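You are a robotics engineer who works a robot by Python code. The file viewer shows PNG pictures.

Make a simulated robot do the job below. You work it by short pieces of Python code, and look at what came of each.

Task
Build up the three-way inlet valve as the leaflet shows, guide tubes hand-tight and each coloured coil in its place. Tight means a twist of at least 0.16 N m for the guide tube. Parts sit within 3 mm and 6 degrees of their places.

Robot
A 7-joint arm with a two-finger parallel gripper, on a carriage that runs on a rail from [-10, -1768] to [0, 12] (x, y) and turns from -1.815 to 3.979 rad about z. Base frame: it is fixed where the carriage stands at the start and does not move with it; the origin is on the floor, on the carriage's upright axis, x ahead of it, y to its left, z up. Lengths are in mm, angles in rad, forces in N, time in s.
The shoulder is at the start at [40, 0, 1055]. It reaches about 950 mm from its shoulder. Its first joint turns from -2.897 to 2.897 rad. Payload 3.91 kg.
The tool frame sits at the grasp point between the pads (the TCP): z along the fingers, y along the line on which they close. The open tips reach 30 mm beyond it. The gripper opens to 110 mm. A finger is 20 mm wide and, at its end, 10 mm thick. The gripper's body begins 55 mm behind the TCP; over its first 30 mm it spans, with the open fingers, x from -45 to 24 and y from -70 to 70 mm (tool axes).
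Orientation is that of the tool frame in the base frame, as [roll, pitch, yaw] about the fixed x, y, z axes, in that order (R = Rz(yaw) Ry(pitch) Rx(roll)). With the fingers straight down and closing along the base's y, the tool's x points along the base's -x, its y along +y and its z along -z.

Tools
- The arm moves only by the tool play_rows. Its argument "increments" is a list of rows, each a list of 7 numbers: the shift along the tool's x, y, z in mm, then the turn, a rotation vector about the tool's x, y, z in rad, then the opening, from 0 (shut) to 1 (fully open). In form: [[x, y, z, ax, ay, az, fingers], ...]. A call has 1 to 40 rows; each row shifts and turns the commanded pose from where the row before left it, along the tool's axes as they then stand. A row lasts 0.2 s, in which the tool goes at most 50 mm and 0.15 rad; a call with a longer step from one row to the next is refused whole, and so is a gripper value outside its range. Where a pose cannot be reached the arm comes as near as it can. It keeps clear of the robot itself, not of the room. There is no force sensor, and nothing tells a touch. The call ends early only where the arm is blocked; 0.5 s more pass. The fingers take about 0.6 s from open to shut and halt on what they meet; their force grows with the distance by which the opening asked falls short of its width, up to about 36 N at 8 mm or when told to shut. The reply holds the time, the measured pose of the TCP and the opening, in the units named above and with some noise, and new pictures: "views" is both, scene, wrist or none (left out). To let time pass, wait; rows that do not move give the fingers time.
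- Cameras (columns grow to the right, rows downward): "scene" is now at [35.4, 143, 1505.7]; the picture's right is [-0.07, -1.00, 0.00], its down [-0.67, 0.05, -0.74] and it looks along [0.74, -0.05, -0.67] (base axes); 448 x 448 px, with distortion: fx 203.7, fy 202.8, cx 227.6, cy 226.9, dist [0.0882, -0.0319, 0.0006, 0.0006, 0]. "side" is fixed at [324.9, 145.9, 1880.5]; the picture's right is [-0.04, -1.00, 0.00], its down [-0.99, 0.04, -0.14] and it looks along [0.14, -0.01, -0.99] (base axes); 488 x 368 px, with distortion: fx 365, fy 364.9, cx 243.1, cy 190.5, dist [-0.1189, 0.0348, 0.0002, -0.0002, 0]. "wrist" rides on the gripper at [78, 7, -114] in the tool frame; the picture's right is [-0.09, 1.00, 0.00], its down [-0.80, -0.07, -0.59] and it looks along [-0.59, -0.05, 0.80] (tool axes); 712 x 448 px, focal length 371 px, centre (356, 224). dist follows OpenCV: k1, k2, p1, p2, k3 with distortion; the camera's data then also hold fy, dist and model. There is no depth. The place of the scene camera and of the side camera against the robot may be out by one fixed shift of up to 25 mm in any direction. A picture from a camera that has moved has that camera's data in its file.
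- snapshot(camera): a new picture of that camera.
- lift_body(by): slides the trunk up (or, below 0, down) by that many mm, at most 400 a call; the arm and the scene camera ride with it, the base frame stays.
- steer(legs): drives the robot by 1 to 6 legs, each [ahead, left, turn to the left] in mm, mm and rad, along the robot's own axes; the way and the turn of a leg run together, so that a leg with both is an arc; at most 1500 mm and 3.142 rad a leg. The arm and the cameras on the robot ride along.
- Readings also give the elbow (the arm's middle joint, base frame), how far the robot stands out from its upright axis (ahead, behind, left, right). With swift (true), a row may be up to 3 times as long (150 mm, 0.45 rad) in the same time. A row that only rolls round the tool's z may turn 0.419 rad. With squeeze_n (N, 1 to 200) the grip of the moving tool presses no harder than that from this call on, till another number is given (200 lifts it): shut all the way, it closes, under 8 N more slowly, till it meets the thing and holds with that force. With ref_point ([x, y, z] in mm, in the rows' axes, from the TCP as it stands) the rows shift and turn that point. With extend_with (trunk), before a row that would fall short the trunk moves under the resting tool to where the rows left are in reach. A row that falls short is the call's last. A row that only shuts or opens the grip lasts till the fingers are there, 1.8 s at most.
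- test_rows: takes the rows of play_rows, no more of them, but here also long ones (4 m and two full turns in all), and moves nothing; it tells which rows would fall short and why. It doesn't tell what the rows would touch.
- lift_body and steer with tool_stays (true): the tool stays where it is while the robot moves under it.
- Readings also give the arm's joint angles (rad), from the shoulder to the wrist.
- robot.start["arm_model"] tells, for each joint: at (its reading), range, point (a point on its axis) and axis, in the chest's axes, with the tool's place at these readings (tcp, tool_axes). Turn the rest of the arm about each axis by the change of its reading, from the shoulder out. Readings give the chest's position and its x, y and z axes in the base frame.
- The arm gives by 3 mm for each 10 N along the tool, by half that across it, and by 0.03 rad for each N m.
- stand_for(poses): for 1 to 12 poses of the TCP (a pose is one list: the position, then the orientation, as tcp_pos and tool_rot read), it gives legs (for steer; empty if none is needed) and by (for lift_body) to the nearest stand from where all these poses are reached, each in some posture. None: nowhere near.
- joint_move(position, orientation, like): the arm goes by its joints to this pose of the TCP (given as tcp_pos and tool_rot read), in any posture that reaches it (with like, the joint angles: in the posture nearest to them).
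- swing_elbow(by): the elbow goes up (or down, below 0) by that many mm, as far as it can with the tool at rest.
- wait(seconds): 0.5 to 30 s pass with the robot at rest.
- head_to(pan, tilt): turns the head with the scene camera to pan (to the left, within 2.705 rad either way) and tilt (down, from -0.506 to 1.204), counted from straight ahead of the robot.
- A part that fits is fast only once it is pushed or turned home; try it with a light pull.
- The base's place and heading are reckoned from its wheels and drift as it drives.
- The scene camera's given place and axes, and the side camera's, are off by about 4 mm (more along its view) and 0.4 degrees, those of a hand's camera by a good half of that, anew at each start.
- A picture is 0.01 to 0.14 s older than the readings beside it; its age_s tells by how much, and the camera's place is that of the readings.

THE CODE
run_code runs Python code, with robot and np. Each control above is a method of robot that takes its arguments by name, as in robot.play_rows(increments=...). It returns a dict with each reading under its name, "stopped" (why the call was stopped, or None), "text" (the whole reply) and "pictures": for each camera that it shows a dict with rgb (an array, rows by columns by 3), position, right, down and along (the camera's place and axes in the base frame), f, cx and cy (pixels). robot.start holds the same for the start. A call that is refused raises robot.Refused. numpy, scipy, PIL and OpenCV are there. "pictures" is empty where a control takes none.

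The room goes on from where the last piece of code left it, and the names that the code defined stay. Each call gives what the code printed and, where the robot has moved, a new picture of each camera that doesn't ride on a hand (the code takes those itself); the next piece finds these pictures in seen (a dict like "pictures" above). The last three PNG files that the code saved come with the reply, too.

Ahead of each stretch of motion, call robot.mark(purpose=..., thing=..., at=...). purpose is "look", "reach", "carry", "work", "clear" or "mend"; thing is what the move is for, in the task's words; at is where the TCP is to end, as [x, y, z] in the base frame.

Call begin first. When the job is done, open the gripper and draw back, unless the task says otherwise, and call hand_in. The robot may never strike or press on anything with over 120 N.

Request:
begin()

```text
The code runs in /workdir/runs/start0.
time: 0.0
tcp_pos: [408.7, -210.2, 1187.3]
tool_rot: [-3.139, 0.0, 3.141]
grip_width: 109.9
joint angles: [-0.328, 0.117, -0.923, 1.71, 0.094, 1.363, -0.613]
elbow: [114.4, -4.8, 1428.7]
trunk travel left (down, up): [-500.0, 90.0]
robot x, y, heading: [1.9, 1.6, -0.002]
stands out: [464.0, 209.0, 243.0, 1978.0]
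chest position: [0.6, 0.6, 1055.0]
chest axes: [[1.0, 0.0, 0.0], [0.0, 1.0, 0.0], [0.0, 0.0, 1.0]]
head pan, tilt: [-0.068, 0.731]
at 0 s; pictures: scene, side
```

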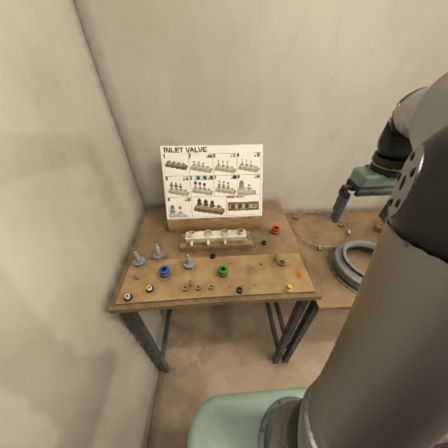

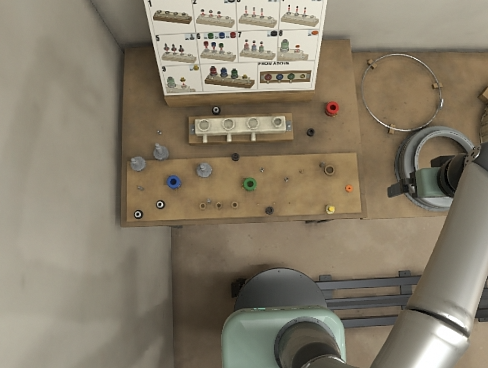

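```python
import numpy as np, cv2
from PIL import Image
print(robot.start.keys())
for k,v in robot.start.items():
    if k not in('pictures',): print(k, v)
for k,v in robot.start['pictures'].items():
    print(k,{a:b for a,b in v.items() if a!='rgb'})
print([m for m in dir(robot) if not m.startswith('_')])
```

```text
dict_keys(['stopped', 'text', 'time', 'tcp_pos', 'tool_rot', 'grip_width', 'joint angles', 'elbow', 'trunk travel left (down, up)', 'robot x, y, heading', 'stands out', 'chest position', 'chest axes', 'head pan, tilt', 'pictures', 'arm_model'])
stopped None
text time: 0.0
tcp_pos: [408.7, -210.2, 1187.3]
tool_rot: [-3.139, 0.0, 3.141]
grip_width: 109.9
joint angles: [-0.328, 0.117, -0.923, 1.71, 0.094, 1.363, -0.613]
elbow: [114.4, -4.8, 1428.7]
trunk travel left (down, up): [-500.0, 90.0]
robot x, y, heading: [1.9, 1.6, -0.002]
stands out: [464.0, 209.0, 243.0, 1978.0]
chest position: [0.6, 0.6, 1055.0]
chest axes: [[1.0, 0.0, 0.0], [0.0, 1.0, 0.0], [0.0, 0.0, 1.0]]
head pan, tilt: [-0.068, 0.731]
time 0.0
tcp_pos [408.7, -210.2, 1187.3]
tool_rot [-3.139, 0.0, 3.141]
grip_width 109.9
joint angles [-0.328, 0.117, -0.923, 1.71, 0.094, 1.363, -0.613]
elbow [114.4, -4.8, 1428.7]
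trunk travel left (down, up) [-500.0, 90.0]
robot x, y, heading [1.9, 1.6, -0.002]
stands out [464.0, 209.0, 243.0, 1978.0]
chest position [0.6, 0.6, 1055.0]
chest axes [[1.0, 0.0, 0.0], [0.0, 1.0, 0.0], [0.0, 0.0, 1.0]]
head pan, tilt [-0.068, 0.731]
arm_model {'at': [-0.32812, 0.11641, -0.92328, 1.70972, 0.09477, 1.36223, -0.61191], 'range': [[-2.86234, 2.86234], [-1.46608, 2.05949], [-2.56563, 2.56563], [0.03491, 2.56563], [-2.86234, 2.86234], [-2.00713, 2.00713], [-3.00197, 3.00197]], 'point': [[40.0, 0.0, -160.0], [40.0, 0.0, 0.0], [52.5, 4.3, 113.2], [112.9, -7.0, 374.8], [213.6, -73.3, 387.8], [409.7, -210.8, 337.1], [409.7, -210.8, 267.1]], 'axis': [[0.0, 0.0, -1.0], [-0.3222, 0.9467, 0.0], [0.1099, 0.0374, 0.9932], [0.5556, 0.8263, -0.0926], [0.801, -0.5618, -0.2069], [0.5742, 0.8187, 0.0], [0.0001, -0.0001, -1.0]], 'slides': [False, False, False, False, False, False, False], 'tcp': [409.7, -210.8, 132.1], 'tool_axes': [[-1.0, -0.0002, -0.0001], [-0.0002, 1.0, -0.0001], [0.0001, -0.0001, -1.0]]}
scene {'position': array([  35.4,  143. , 1505.7]), 'right': array([-0.0677, -0.9977,  0.    ]), 'down': array([-0.6666,  0.0452, -0.744 ]), 'along': array([ 0.7423, -0.0503, -0.6681]), 'f': 203.7, 'cx': 227.6, 'cy': 226.9, 'fy': 202.8, 'dist': array([ 0.0882, -0.0319,  0.0006,  0.0006,  0.    ]), 'model': 'radial', 'age_s': 0.044}
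wrist {'position': array([ 331.2, -205.1, 1301.1]), 'right': array([0.0877, 0.9961, 0.0011]), 'down': array([ 0.8005, -0.0711,  0.5951]), 'along': array([ 0.5928, -0.0513, -0.8037]), 'f': 370.6, 'cx': 356.0, 'cy': 224.0, 'age_s': 0.045}
side {'position': array([ 324.9,  145.9, 1880.5]), 'right': array([-0.0433, -0.9991,  0.    ]), 'down': array([-0.9888,  0.0428, -0.1427]), 'along': array([ 0.1425, -0.0062, -0.9898]), 'f': 365.0, 'cx': 243.1, 'cy': 190.5, 'fy': 364.9, 'dist': array([-0.1189,  0.0348,  0.0002, -0.0002,  0.    ]), 'model': 'radial', 'age_s': 0.044}
['Refused', 'start']
at 0 s; pictures: none, as the robot has not moved
```

```python
def save(name,img,box=None,s=1):
    if box is not None:
        img=img[box[1]:box[3],box[0]:box[2]]
    img=np.clip(img,0,255).astype(np.uint8)
    if s!=1: img=cv2.resize(img,None,fx=s,fy=s,interpolation=cv2.INTER_CUBIC)
    Image.fromarray(img).save(name)
def snap(c):
    r=robot.snapshot(camera=c)
    return r['pictures'][c]
sd=[snap('side') for i in range(6)]
sc=[snap('scene') for i in range(6)]
w0=snap('wrist')
sdm=np.mean([p['rgb'] for p in sd],0); scm=np.mean([p['rgb'] for p in sc],0)
save('a.png',sdm,(110,0,380,235),5)
save('b.png',scm,(145,135,285,255),9)
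save('c.png',w0['rgb'])
```

```text
at 0 s; pictures: a.png, b.png, c.png
```

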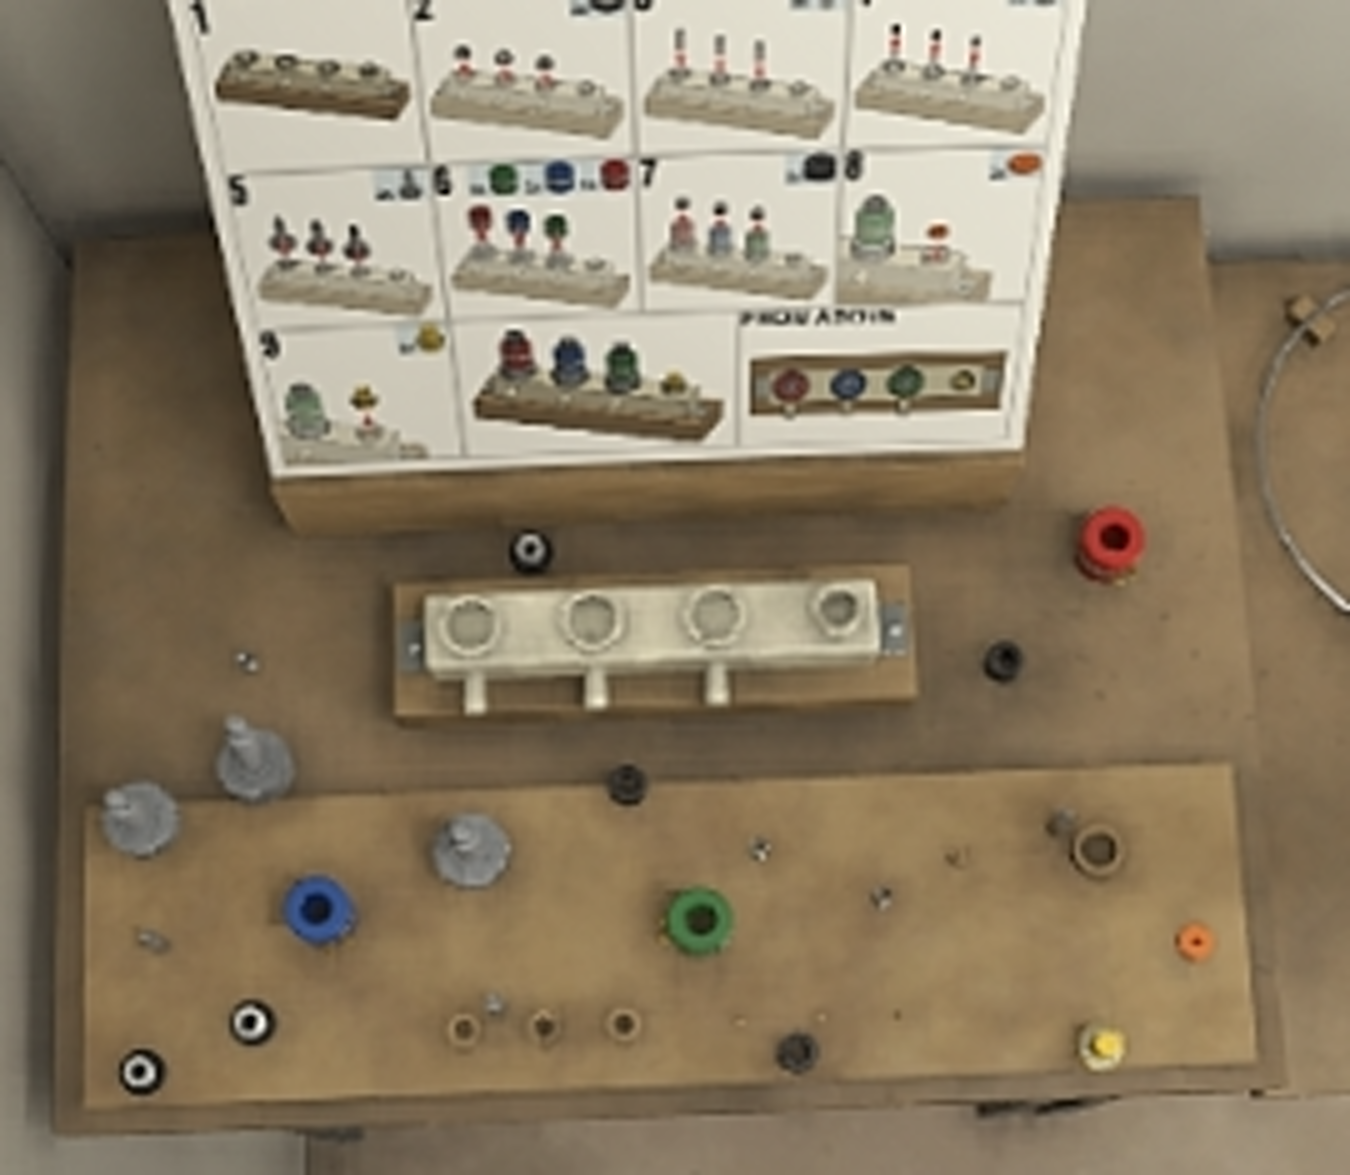

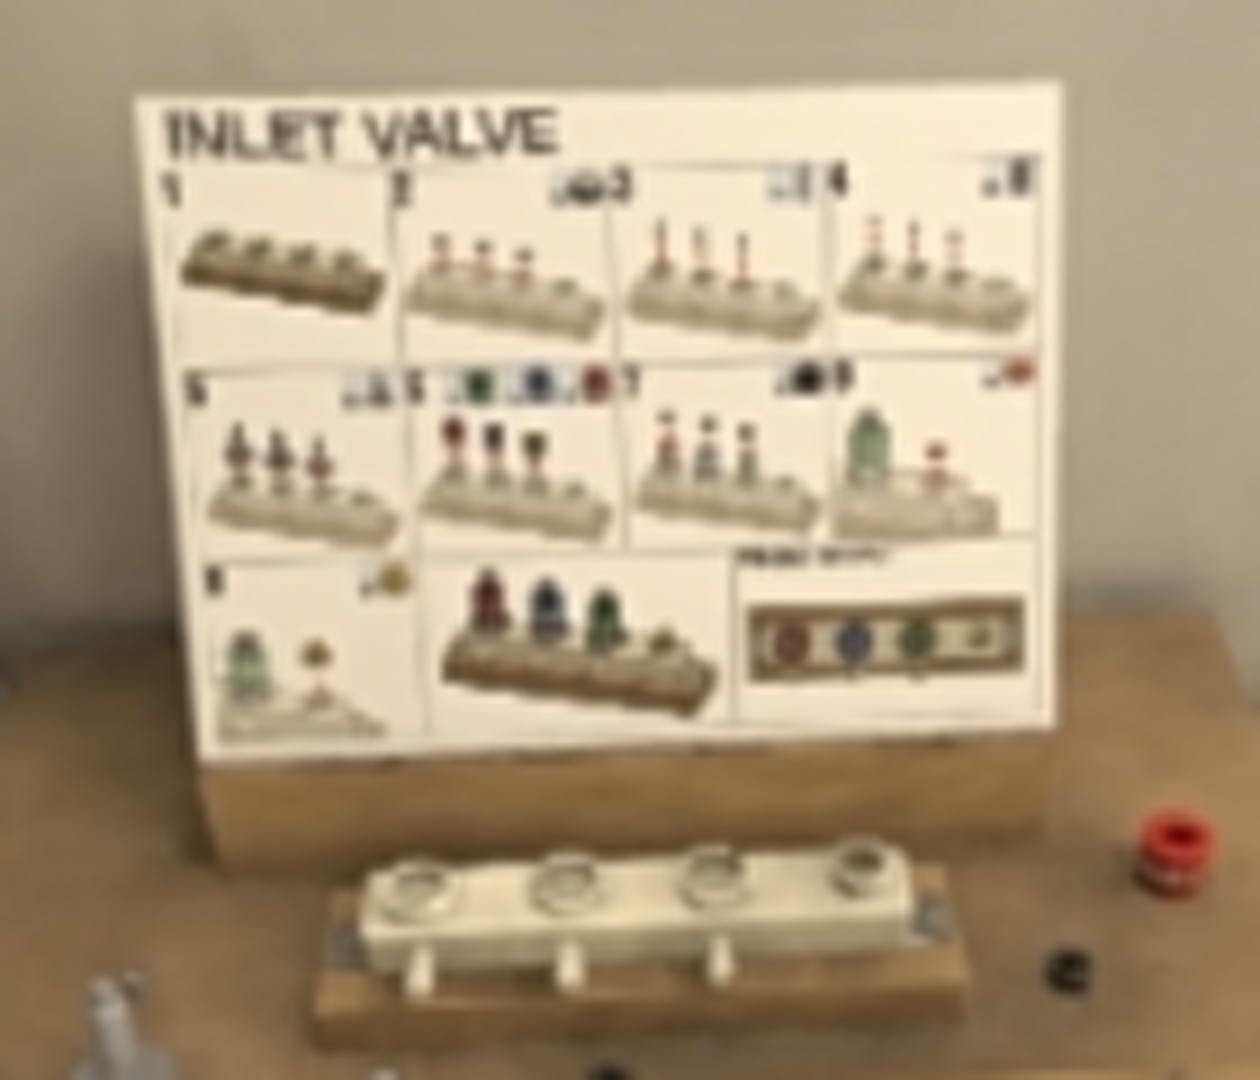

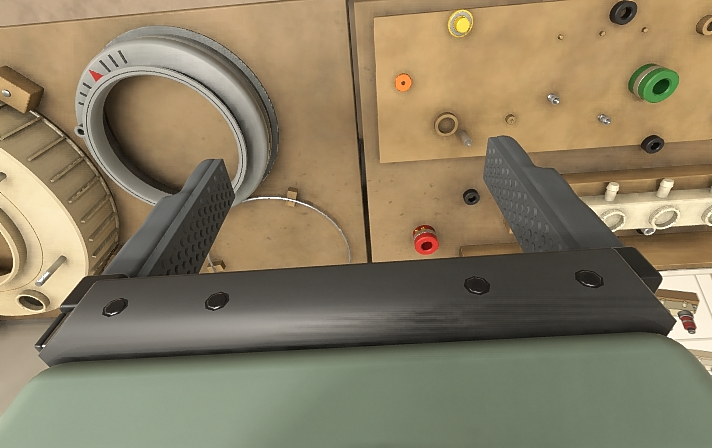

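```python
from scipy.spatial.transform import Rotation as Rot
def Kd(p):
    K=np.array([[p['f'],0,p['cx']],[0,p.get('fy',p['f']),p['cy']],[0,0,1.]])
    d=np.array(p['dist'],float) if 'dist' in p else np.zeros(5)
    return K,d
def Rc(p):
    M=np.array([p['right'],p['down'],p['along']],float).T
    U,S,V=np.linalg.svd(M); return U@V
def ray(p,u,v):
    K,d=Kd(p)
    x=cv2.undistortPoints(np.array([[[u,v]]],float),K,d)[0,0]
    r=Rc(p)@np.array([x[0],x[1],1.]); return np.array(p['position'],float), r/np.linalg.norm(r)
def proj(p,X):
    K,d=Kd(p); X=np.atleast_2d(np.array(X,float))
    Xc=(X-p['position'])@Rc(p)
    uv,_=cv2.projectPoints(Xc,np.zeros(3),np.zeros(3),K,d)
    return uv[:,0,:].squeeze()
def onz(p,u,v,z):
    o,r=ray(p,u,v); return o+r*(z-o[2])/r[2]
def tri(obs):
    A=np.zeros((3,3));b=np.zeros(3);rs=[]
    for p,u,v in obs:
        o,r=ray(p,u,v);M=np.eye(3)-np.outer(r,r);A+=M;b+=M@o;rs.append((o,M))
    X=np.linalg.solve(A,b)
    return X,[round(float(np.linalg.norm(M@(X-o))),1) for o,M in rs]
np.set_printoptions(precision=2,suppress=True,linewidth=160)
save('a.png',scm,(105,215,325,315),6)
save('b.png',w0['rgb'],(360,0,712,270),4)
save('c.png',sdm,(115,90,370,230),6)
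```

```text
at 0 s; pictures: a.png, b.png, c.png
```

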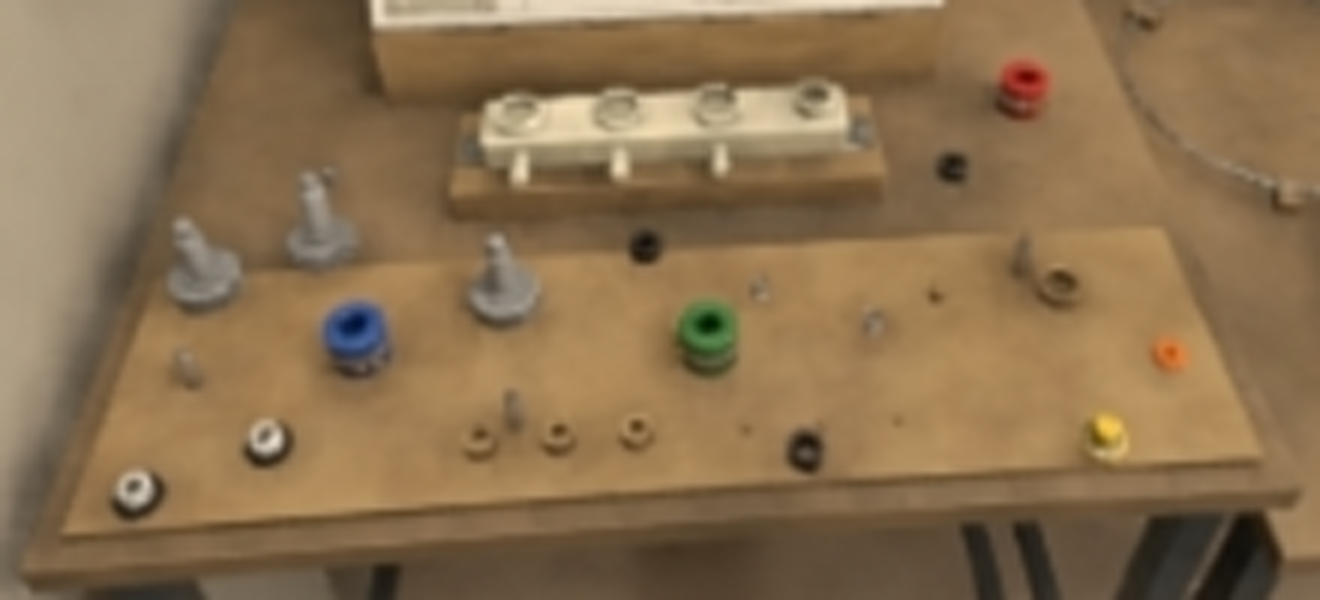

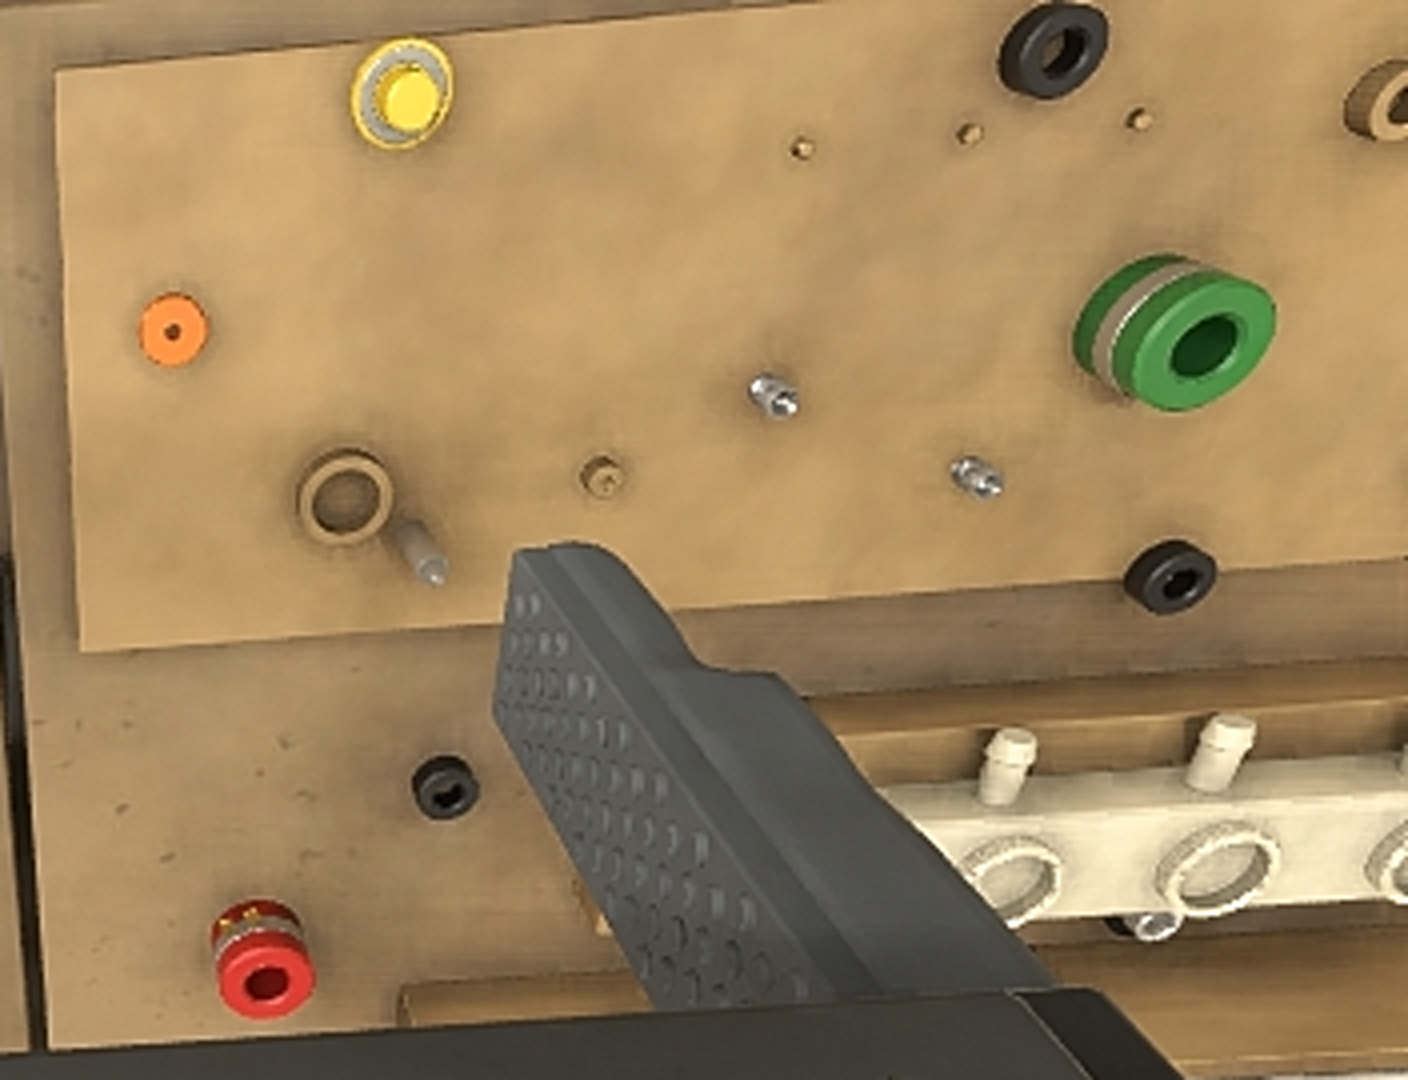

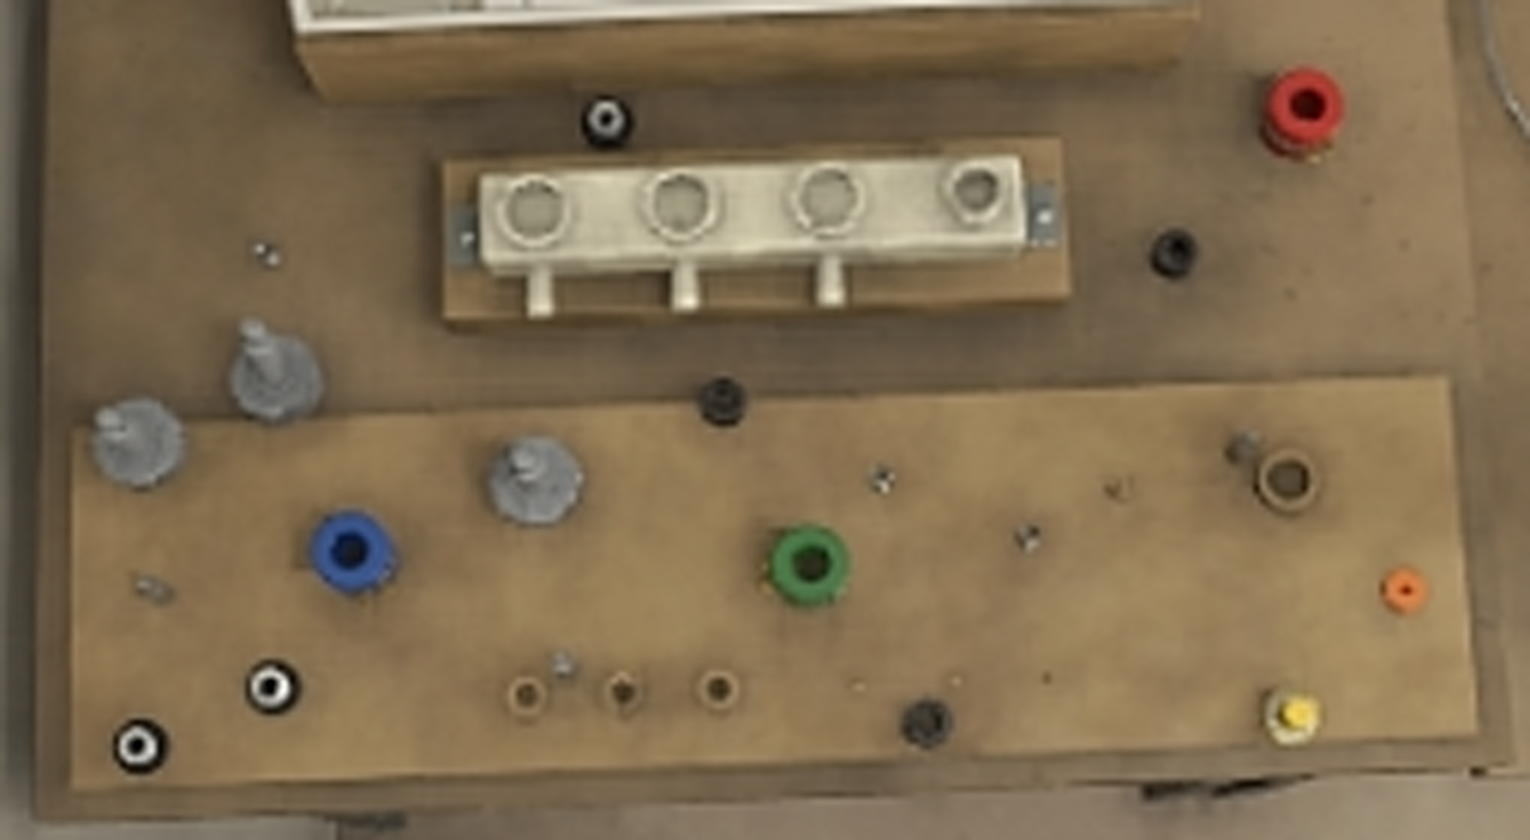

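```python
SD=sd[0];SC=sc[0]
def cp(c,b,s): return (b[0]+(c[0]+.5)/s-.5, b[1]+(c[1]+.5)/s-.5)
fs=lambda *c:(SD,)+cp(c,(115,90),6)
fc=lambda *c:(SC,)+cp(c,(105,215),6)
fw=lambda *c:(w0,)+cp(c,(360,0),4)
pts={
'board NR':[fs(1478,732),fc(1262,458),fw(55,70)],
'board FR':[fs(1448,377),fc(1162,227),fw(80,651)],
'board NL':[fs(72,787),fc(63,533)],
'orange':[fs(1405,590),fc(1170,352),fw(173,331)],
'yellow top':[fs(1299,713),fc(1108,425),fw(411,100)],
'green top':[fs(810,565),fc(708,322),fw(1204,345)],
'red top':[fs(1306,103),fc(1025,74),fw(265,983)],
'blue top':[fs(349,549),fc(353,322)],
'cap1':[fs(927,722),fc(806,447),fw(1063,50)],
'cap2':[fs(722,400),fc(646,242),fw(1178,580)],
'cap3':[fs(1176,251),fc(953,164),fw(448,793)],
'seat3':[fs(827,199),fc(716,102),fw(1015,882)],
'seat2':[fs(680,204),fc(617,107),fw(1222,870)],
'seat1':[fs(535,209),fc(519,111)],
'seat4':[fs(975,189),fc(817,95)],
'dia1':[fs(138,746),fc(134,488)],
'dia2':[fs(270,686),fc(266,437)],
'dia3':[fs(605,118),fw(1157,926)],
'tubeA':[fs(107,420),fc(183,226)],
'tubeB':[fs(251,329),fc(310,180)],
'tubeC':[fs(522,458),fc(496,241)],
'spr1':[fs(1030,537),fc(875,317),fw(785,403)],
'spr2':[fs(882,478),fc(760,283),fw(990,485)],
'plung1':[fs(1250,441),fc(1025,238),fw(433,574)],
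'ring':[fs(1289,479),fc(1060,282),fw(346,497)],
}
for k,o in pts.items():
    print(k,*tri(o), '| side+scene', tri(o[:2])[0])
fs2=lambda *c:(SD,)+cp(c,(110,0),5)
fc2=lambda *c:(SC,)+cp(c,(145,135),9)
for k,o in {'BL':[fs2(274,478),fc2(200,765)],'BR':[fs2(1025,447),fc2(1055,727)],'5':[fs2(238,188),fc2(196,388)],'8':[fs2(853,166),fc2(843,374)],'orange':[fs2(1024,163),fc2(1017,370)]}.items(): print(k,*tri(o))
```

```text
board NR [ 395.51 -188.63  861.31] [3.0, 7.2, 6.8] | side+scene [ 398.01 -186.32  864.01]
board FR [ 569.09 -190.59  857.34] [3.0, 8.8, 8.5] | side+scene [ 568.41 -185.7   868.16]
board NL [396.67 473.87 873.13] [6.0, 6.0] | side+scene [396.67 473.87 873.13]
orange [ 464.58 -158.57  865.06] [2.3, 8.0, 7.8] | side+scene [ 465.39 -154.35  873.26]
yellow top [407.51 -99.42 881.16] [2.0, 7.5, 7.0] | side+scene [408.43 -95.7  888.99]
green top [487.12 124.11 884.85] [3.2, 9.9, 7.7] | side+scene [483.36 126.08 902.88]
red top [ 705.77 -127.68  876.01] [3.2, 11.6, 9.9] | side+scene [ 697.8  -120.33  896.48]
blue top [498.54 335.64 904.3 ] [5.6, 5.6] | side+scene [498.54 335.64 904.3 ]
cap1 [413.07  72.08 864.38] [2.7, 8.0, 6.7] | side+scene [412.46  74.46 876.49]
cap2 [571.47 162.27 863.04] [3.6, 10.2, 8.3] | side+scene [566.61 163.22 881.43]
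cap3 [638.67 -61.59 854.54] [3.9, 9.8, 8.3] | side+scene [634.85 -57.39 869.48]
seat3 [652.45 110.05 912.58] [4.1, 10.9, 9.2] | side+scene [645.98 111.74 931.21]
seat2 [654.39 178.45 910.3 ] [4.8, 11.5, 8.7] | side+scene [646.47 178.84 930.48]
seat1 [646.73 244.74 930.88] [6.0, 6.0] | side+scene [646.73 244.74 930.88]
seat4 [648.21  43.17 931.22] [3.7, 3.7] | side+scene [648.21  43.17 931.22]
dia1 [413.8  439.84 883.08] [6.2, 6.2] | side+scene [413.8  439.84 883.08]
dia2 [439.79 377.77 881.6 ] [5.7, 5.7] | side+scene [439.79 377.77 881.6 ]
dia3 [717.9  211.66 851.74] [1.8, 1.8] | side+scene [717.9  211.66 851.74]
tubeA [556.43 438.97 933.61] [5.8, 5.8] | side+scene [556.43 438.97 933.61]
tubeB [598.25 375.28 924.34] [5.4, 5.4] | side+scene [598.25 375.28 924.34]
tubeC [531.82 252.11 931.11] [4.7, 4.7] | side+scene [531.82 252.11 931.11]
spr1 [498.26  19.24 868.59] [2.6, 7.9, 6.3] | side+scene [495.99  22.3  881.5 ]
spr2 [530.    88.4  867.28] [3.8, 9.2, 6.7] | side+scene [526.2   90.66 882.91]
plung1 [535.52 -83.57 890.55] [2.4, 10.2, 8.8] | side+scene [532.3  -77.64 906.79]
ring [ 520.2  -106.27  864.9 ] [3.1, 9.2, 8.8] | side+scene [ 519.9  -101.92  876.23]
BL [734.26 352.27 936.13] [7.2, 7.2]
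BR [736.36 -63.63 935.41] [6.1, 6.1]
5 [ 817.91  336.61 1090.43] [6.0, 6.0]
8 [ 816.54   40.4  1089.2 ] [4.8, 4.8]
orange [ 817.01  -42.25 1087.78] [5.1, 5.1]
at 0 s; pictures: none, as the robot has not moved
```

```python
save('a.png',sdm*1.3,(0,0,488,368),3)
save('b.png',scm,(0,0,448,448),3)
for uv in [(171,260),(171,300),(170,360)]: print(onz(SD,*uv,0))
for uv in [(121,225),(124,50),(350,40),(366,217)]: print(onz(SD,*uv,865))
for uv in [(148,440),(152,410),(158,380)]: print(onz(SC,*uv,0))
```

```text
[253.12 517.71   0.  ]
[ 51.87 522.98   0.  ]
[-246.95  537.64    0.  ]
[388.06 486.81 865.  ]
[922.9  486.21 865.  ]
[ 926.05 -210.56  865.  ]
[ 380.68 -203.61  865.  ]
[149.61 531.96   0.  ]
[260.12 535.74   0.  ]
[387.97 529.28   0.  ]
at 0 s; pictures: a.png, b.png
```

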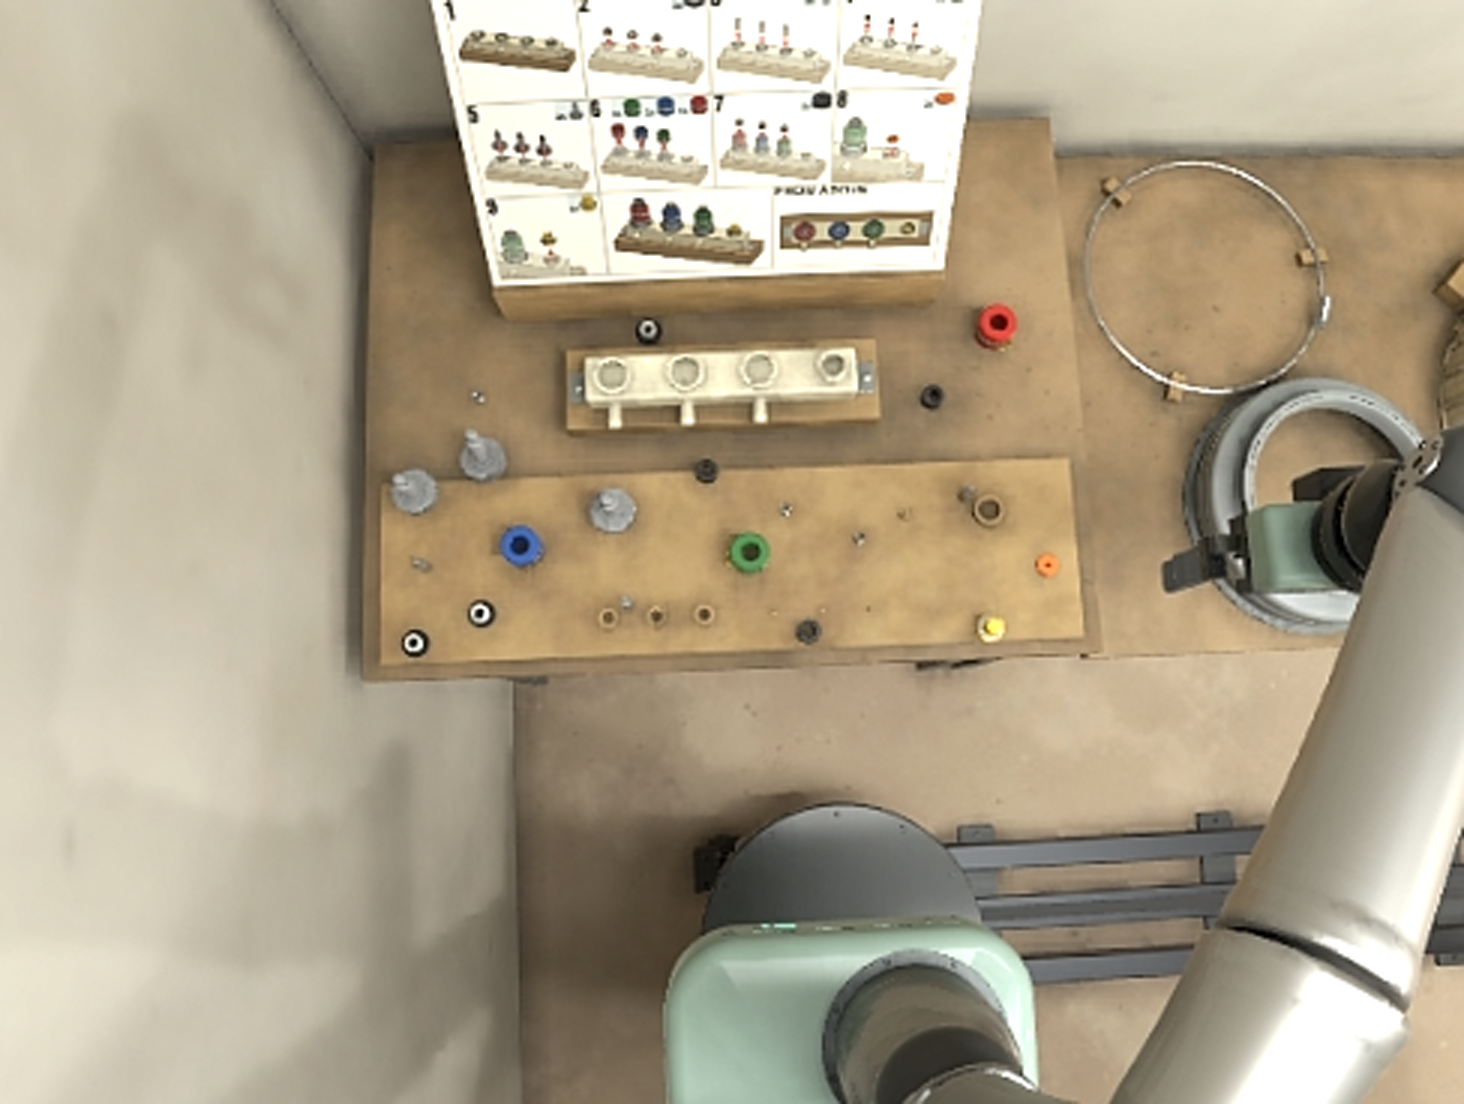

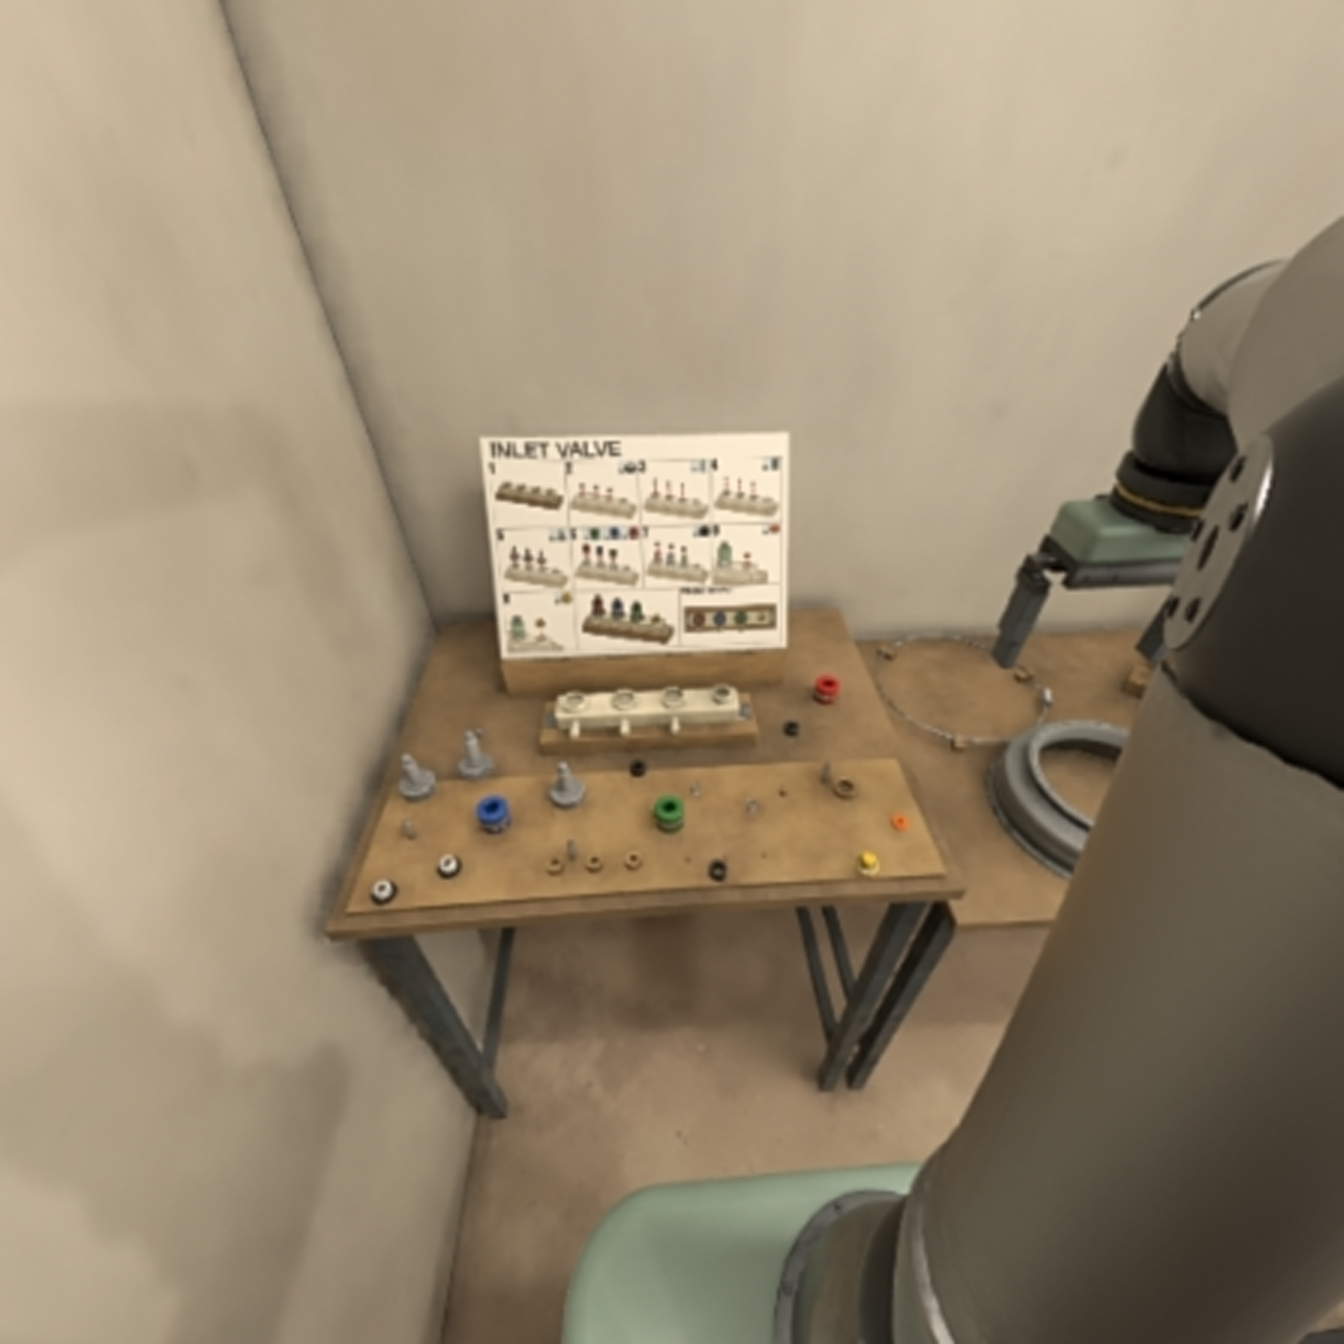

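```python
rs=[robot.snapshot(camera='wrist') for i in range(8)]
print(rs[0].keys()); print(rs[0]['text'])
for r in rs: print(r.get('tcp_pos'),r.get('tool_rot'),r['pictures']['wrist']['position'],r['pictures']['wrist']['along']*100)
R0=np.diag([-1.,1,-1])
def Rz(a): return Rot.from_euler('z',a,degrees=True).as_matrix()
def Ry(a): return Rot.from_euler('y',a,degrees=True).as_matrix()
def Rx(a): return Rot.from_euler('x',a,degrees=True).as_matrix()
def ori(psi=0,tilt=0): return Rz(psi)@Ry(-tilt)@R0
def rpy2R(r): return Rot.from_euler('xyz',r).as_matrix()
```

```text
dict_keys(['stopped', 'text', 'taken', 'pictures'])
taken
None None [ 331.2 -205.1 1301.1] [ 59.28  -5.13 -80.37]
None None [ 331.2 -205.1 1301.1] [ 59.28  -5.13 -80.37]
None None [ 331.2 -205.1 1301.1] [ 59.28  -5.13 -80.37]
None None [ 331.2 -205.1 1301.1] [ 59.28  -5.13 -80.37]
None None [ 331.2 -205.1 1301.1] [ 59.28  -5.13 -80.37]
None None [ 331.2 -205.1 1301.1] [ 59.28  -5.13 -80.37]
None None [ 331.2 -205.1 1301.1] [ 59.28  -5.13 -80.37]
None None [ 331.2 -205.1 1301.1] [ 59.28  -5.13 -80.37]
at 0 s; pictures: none, as the robot has not moved
```

```python
import pickle
cmd={'p':np.array([409.3,-210.5,1187.2]),'R':R0.copy(),'g':1.0}
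LOG=[]; PICS={}
def plan(wps,v=40.,w=0.13,blend=25.,start=None,acc=14.,vend=None):
    """wps: list of (p,R,g[,vmax]); returns rows and end state. flowing path, eased."""
    s=start or cmd
    P=[s['p']];Rs=[s['R']];G=[s['g']];V=[]
    for wp in wps:
        P.append(np.array(wp[0],float) if wp[0] is not None else P[-1]);Rs.append(wp[1] if wp[1] is not None else Rs[-1]);G.append(wp[2] if wp[2] is not None else G[-1]);V.append(wp[3] if len(wp)>3 else v)
    # dense samples
    D=[];
    for i in range(len(P)-1):
        rv=Rot.from_matrix(Rs[i].T@Rs[i+1]).as_rotvec()
        L=max(np.linalg.norm(P[i+1]-P[i]),np.linalg.norm(rv)/w*V[i],1e-3)
        n=max(int(np.ceil(L/0.5)),1)
        for k in range(n):
            t=k/n; D.append([P[i]+t*(P[i+1]-P[i]),Rs[i]@Rot.from_rotvec(rv*t).as_matrix(),G[i]+t*(G[i+1]-G[i]),V[i],L/n,i])
    D.append([P[-1],Rs[-1],G[-1],V[-1],0,len(P)-2])
    PP=np.array([d[0] for d in D]); seg=np.array([d[5] for d in D]); S=np.r_[0,np.cumsum([d[4] for d in D])[:-1]]
    Q=PP.copy()
    for i in range(1,len(P)-1):
        j=np.argmax(seg>=i); s0=S[j]; a=S[np.argmax(seg>=i-1)]; b=S[np.argmax(seg>=i+1)] if i+1<=seg.max() else S[-1]
        r=min(blend,(s0-a)*.45,(b-s0)*.45)
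        if r<1: continue
        idx=np.where(abs(S-s0)<=r)[0]; A=PP[idx[0]];B=PP[idx[-1]];t=((S[idx]-S[idx[0]])/(S[idx[-1]]-S[idx[0]]))[:,None]
        Q[idx]=(1-t)**2*A+2*t*(1-t)*P[i]+t**2*B
    vm=np.array([d[3] for d in D],float); vm[0]=min(vm[0],acc*.7); vm[-1]=min(vm[-1],vend or acc*.5)
    for k in range(1,len(D)): vm[k]=min(vm[k],np.sqrt(vm[k-1]**2+2*acc*(S[k]-S[k-1])))
    for k in range(len(D)-2,-1,-1): vm[k]=min(vm[k],np.sqrt(vm[k+1]**2+2*acc*(S[k+1]-S[k])))
    T=np.r_[0,np.cumsum(np.diff(S)/((vm[1:]+vm[:-1])/2))]
    n=max(int(np.ceil(T[-1])),1)
    rows=[];p=P[0];R=Rs[0]
    for k in range(1,n+1):
        j=len(D)-1 if k==n else min(int(np.searchsorted(T,T[-1]*k/n)),len(D)-1)
        d=R.T@(Q[j]-p); rv=Rot.from_matrix(R.T@D[j][1]).as_rotvec()
        rows.append([float(x) for x in list(d)+list(rv)+[min(max(D[j][2],0),1)]]); p=Q[j];R=D[j][1]
    return rows,{'p':P[-1].copy(),'R':Rs[-1].copy(),'g':G[-1]}
last={}
def report(r):
    global last
    last=r
    p=np.array(r['tcp_pos']);R=rpy2R(r['tool_rot'])
    e=Rot.from_matrix(R@cmd['R'].T).as_rotvec()
    LOG.append((cmd['p'].copy(),cmd['R'].copy(),{k:v for k,v in r.items() if k!='pictures'}))
    print('t',r['time'],'tcp',p,'err',p-cmd['p'],'rot err deg',np.degrees(e),'grip',r['grip_width'],'q',r['joint angles'],'elbow',r['elbow'],'chest',r['chest position'][2],'STOP' if r['stopped'] else '',r['stopped'] or '')
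    if r['stopped']: print(r['text'])
def play(rows,**kw):
    for i in range(0,len(rows),40):
        rr=rows[i:i+40]
        r=robot.play_rows(increments=rr,**kw)
        for x in rr:
            cmd['p']=cmd['p']+cmd['R']@np.array(x[:3]); cmd['R']=cmd['R']@Rot.from_rotvec(x[3:6]).as_matrix(); cmd['g']=x[6]
        report(r)
        if r['stopped']: raise RuntimeError('stopped')
    return r
def go(wps,squeeze=None,**kw):
    rows,e=plan(wps,**kw)
    return play(rows,**({'squeeze_n':squeeze} if squeeze else {}))
def test(wps,**kw):
    rows,e=plan(wps,**kw); print(len(rows),robot.test_rows(increments=rows[:40])['text'])
def shot(name,n=3,cam='wrist'):
    ps=[snap(cam) for i in range(n)]
    p=dict(ps[-1]); p['rgb']=np.mean([q['rgb'] for q in ps],0); p['cmd']=(cmd['p'].copy(),cmd['R'].copy()); p['read']={k:v for k,v in last.items() if k!='pictures'}
    PICS[name]=p; return p
w0['cmd']=(cmd['p'].copy(),cmd['R'].copy()); w0['read']={k:v for k,v in robot.start.items() if k!='pictures'}; PICS['w0']=w0
test([((660,140,1205),ori(0,44),0.8)])
test([((660,140,1205),ori(0,44),0.8),((660,160,1090),ori(0,32),0.8),((660,200,990),ori(0,20),0.6),((718,212,870),ori(0,20),0.5)])
```

```text
13 every row is in reach
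22 every row is in reach
at 0 s; pictures: scene, side
```

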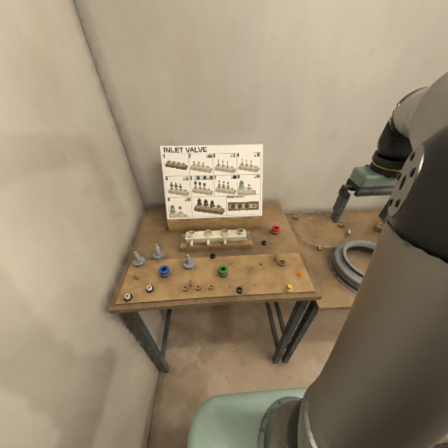

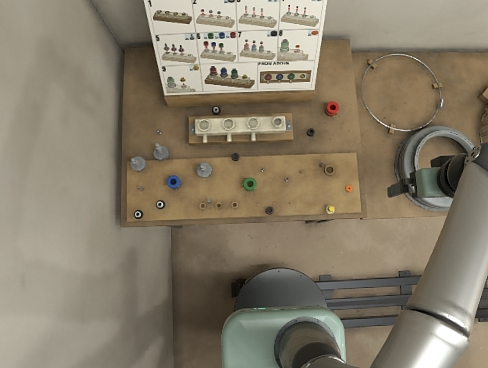

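```python
robot.mark(purpose='look',thing='leaflet',at=[715,140,1185])
go([((715,140,1185),ori(0,43),1.0)])
p=shot('L1',6)
save('a.png',p['rgb'][::-1,::-1],(0,150,712,448),2.5)
```

```text
t 3.4 tcp [ 715.9  141.  1184. ] err [ 0.9  1.  -1. ] rot err deg [ 0.15  0.26 -0.18] grip 109.9 q [-0.695, 0.51, -0.665, 1.37, 0.278, 0.621, 0.054] elbow [216.9, 115.3, 1372.5] chest 1054.9
at 3 s; pictures: scene, side, a.png
```

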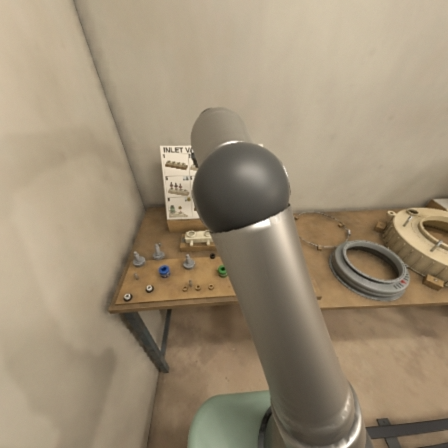

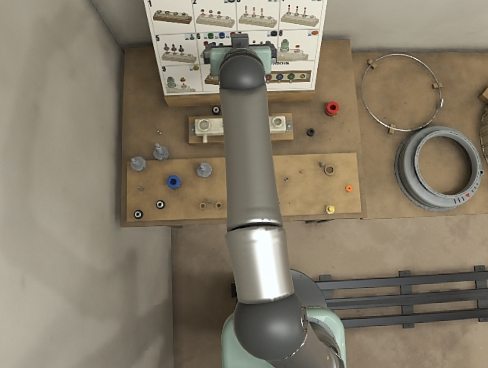

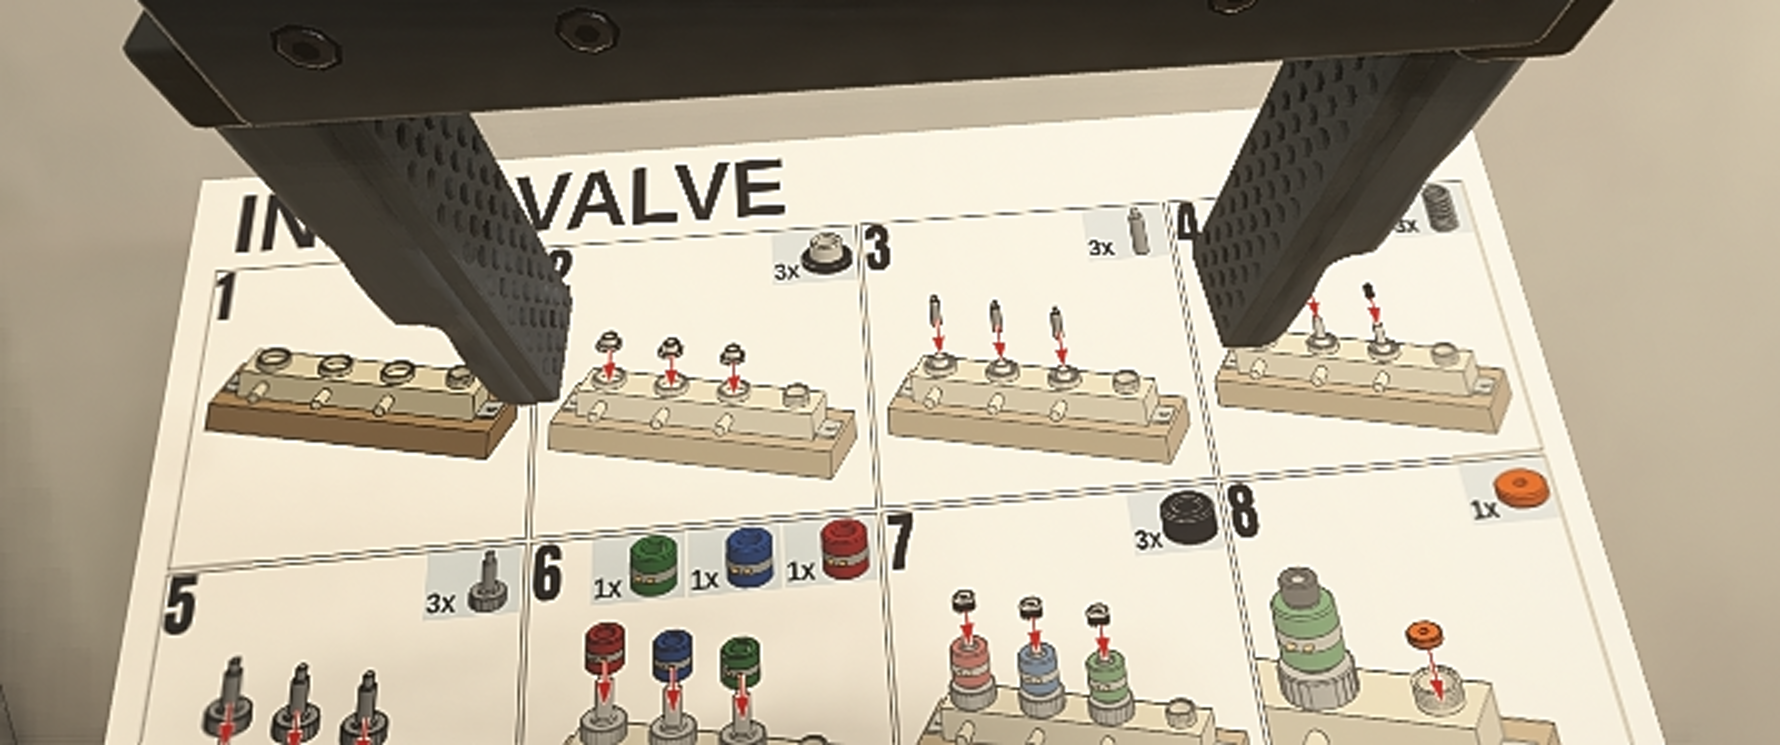

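```python
q=PICS['L1']['rgb'][::-1,::-1]
save('a.png',q,(210,215,490,345),6)
robot.mark(purpose='look',thing='leaflet',at=[700,170,1060])
go([((700,170,1060),ori(0,31),1.0)])
p=shot('L2',6)
save('b.png',p['rgb'][::-1,::-1],(0,150,712,448),2.5)
```

```text
t 5.0 tcp [ 702.4  171.6 1059.1] err [ 2.4  1.6 -0.9] rot err deg [0.03 0.12 0.22] grip 109.9 q [-0.686, 0.653, -0.604, 1.421, 0.353, 0.646, 0.049] elbow [251.8, 148.7, 1338.7] chest 1055.0
at 5 s; pictures: scene, side, a.png, b.png
```

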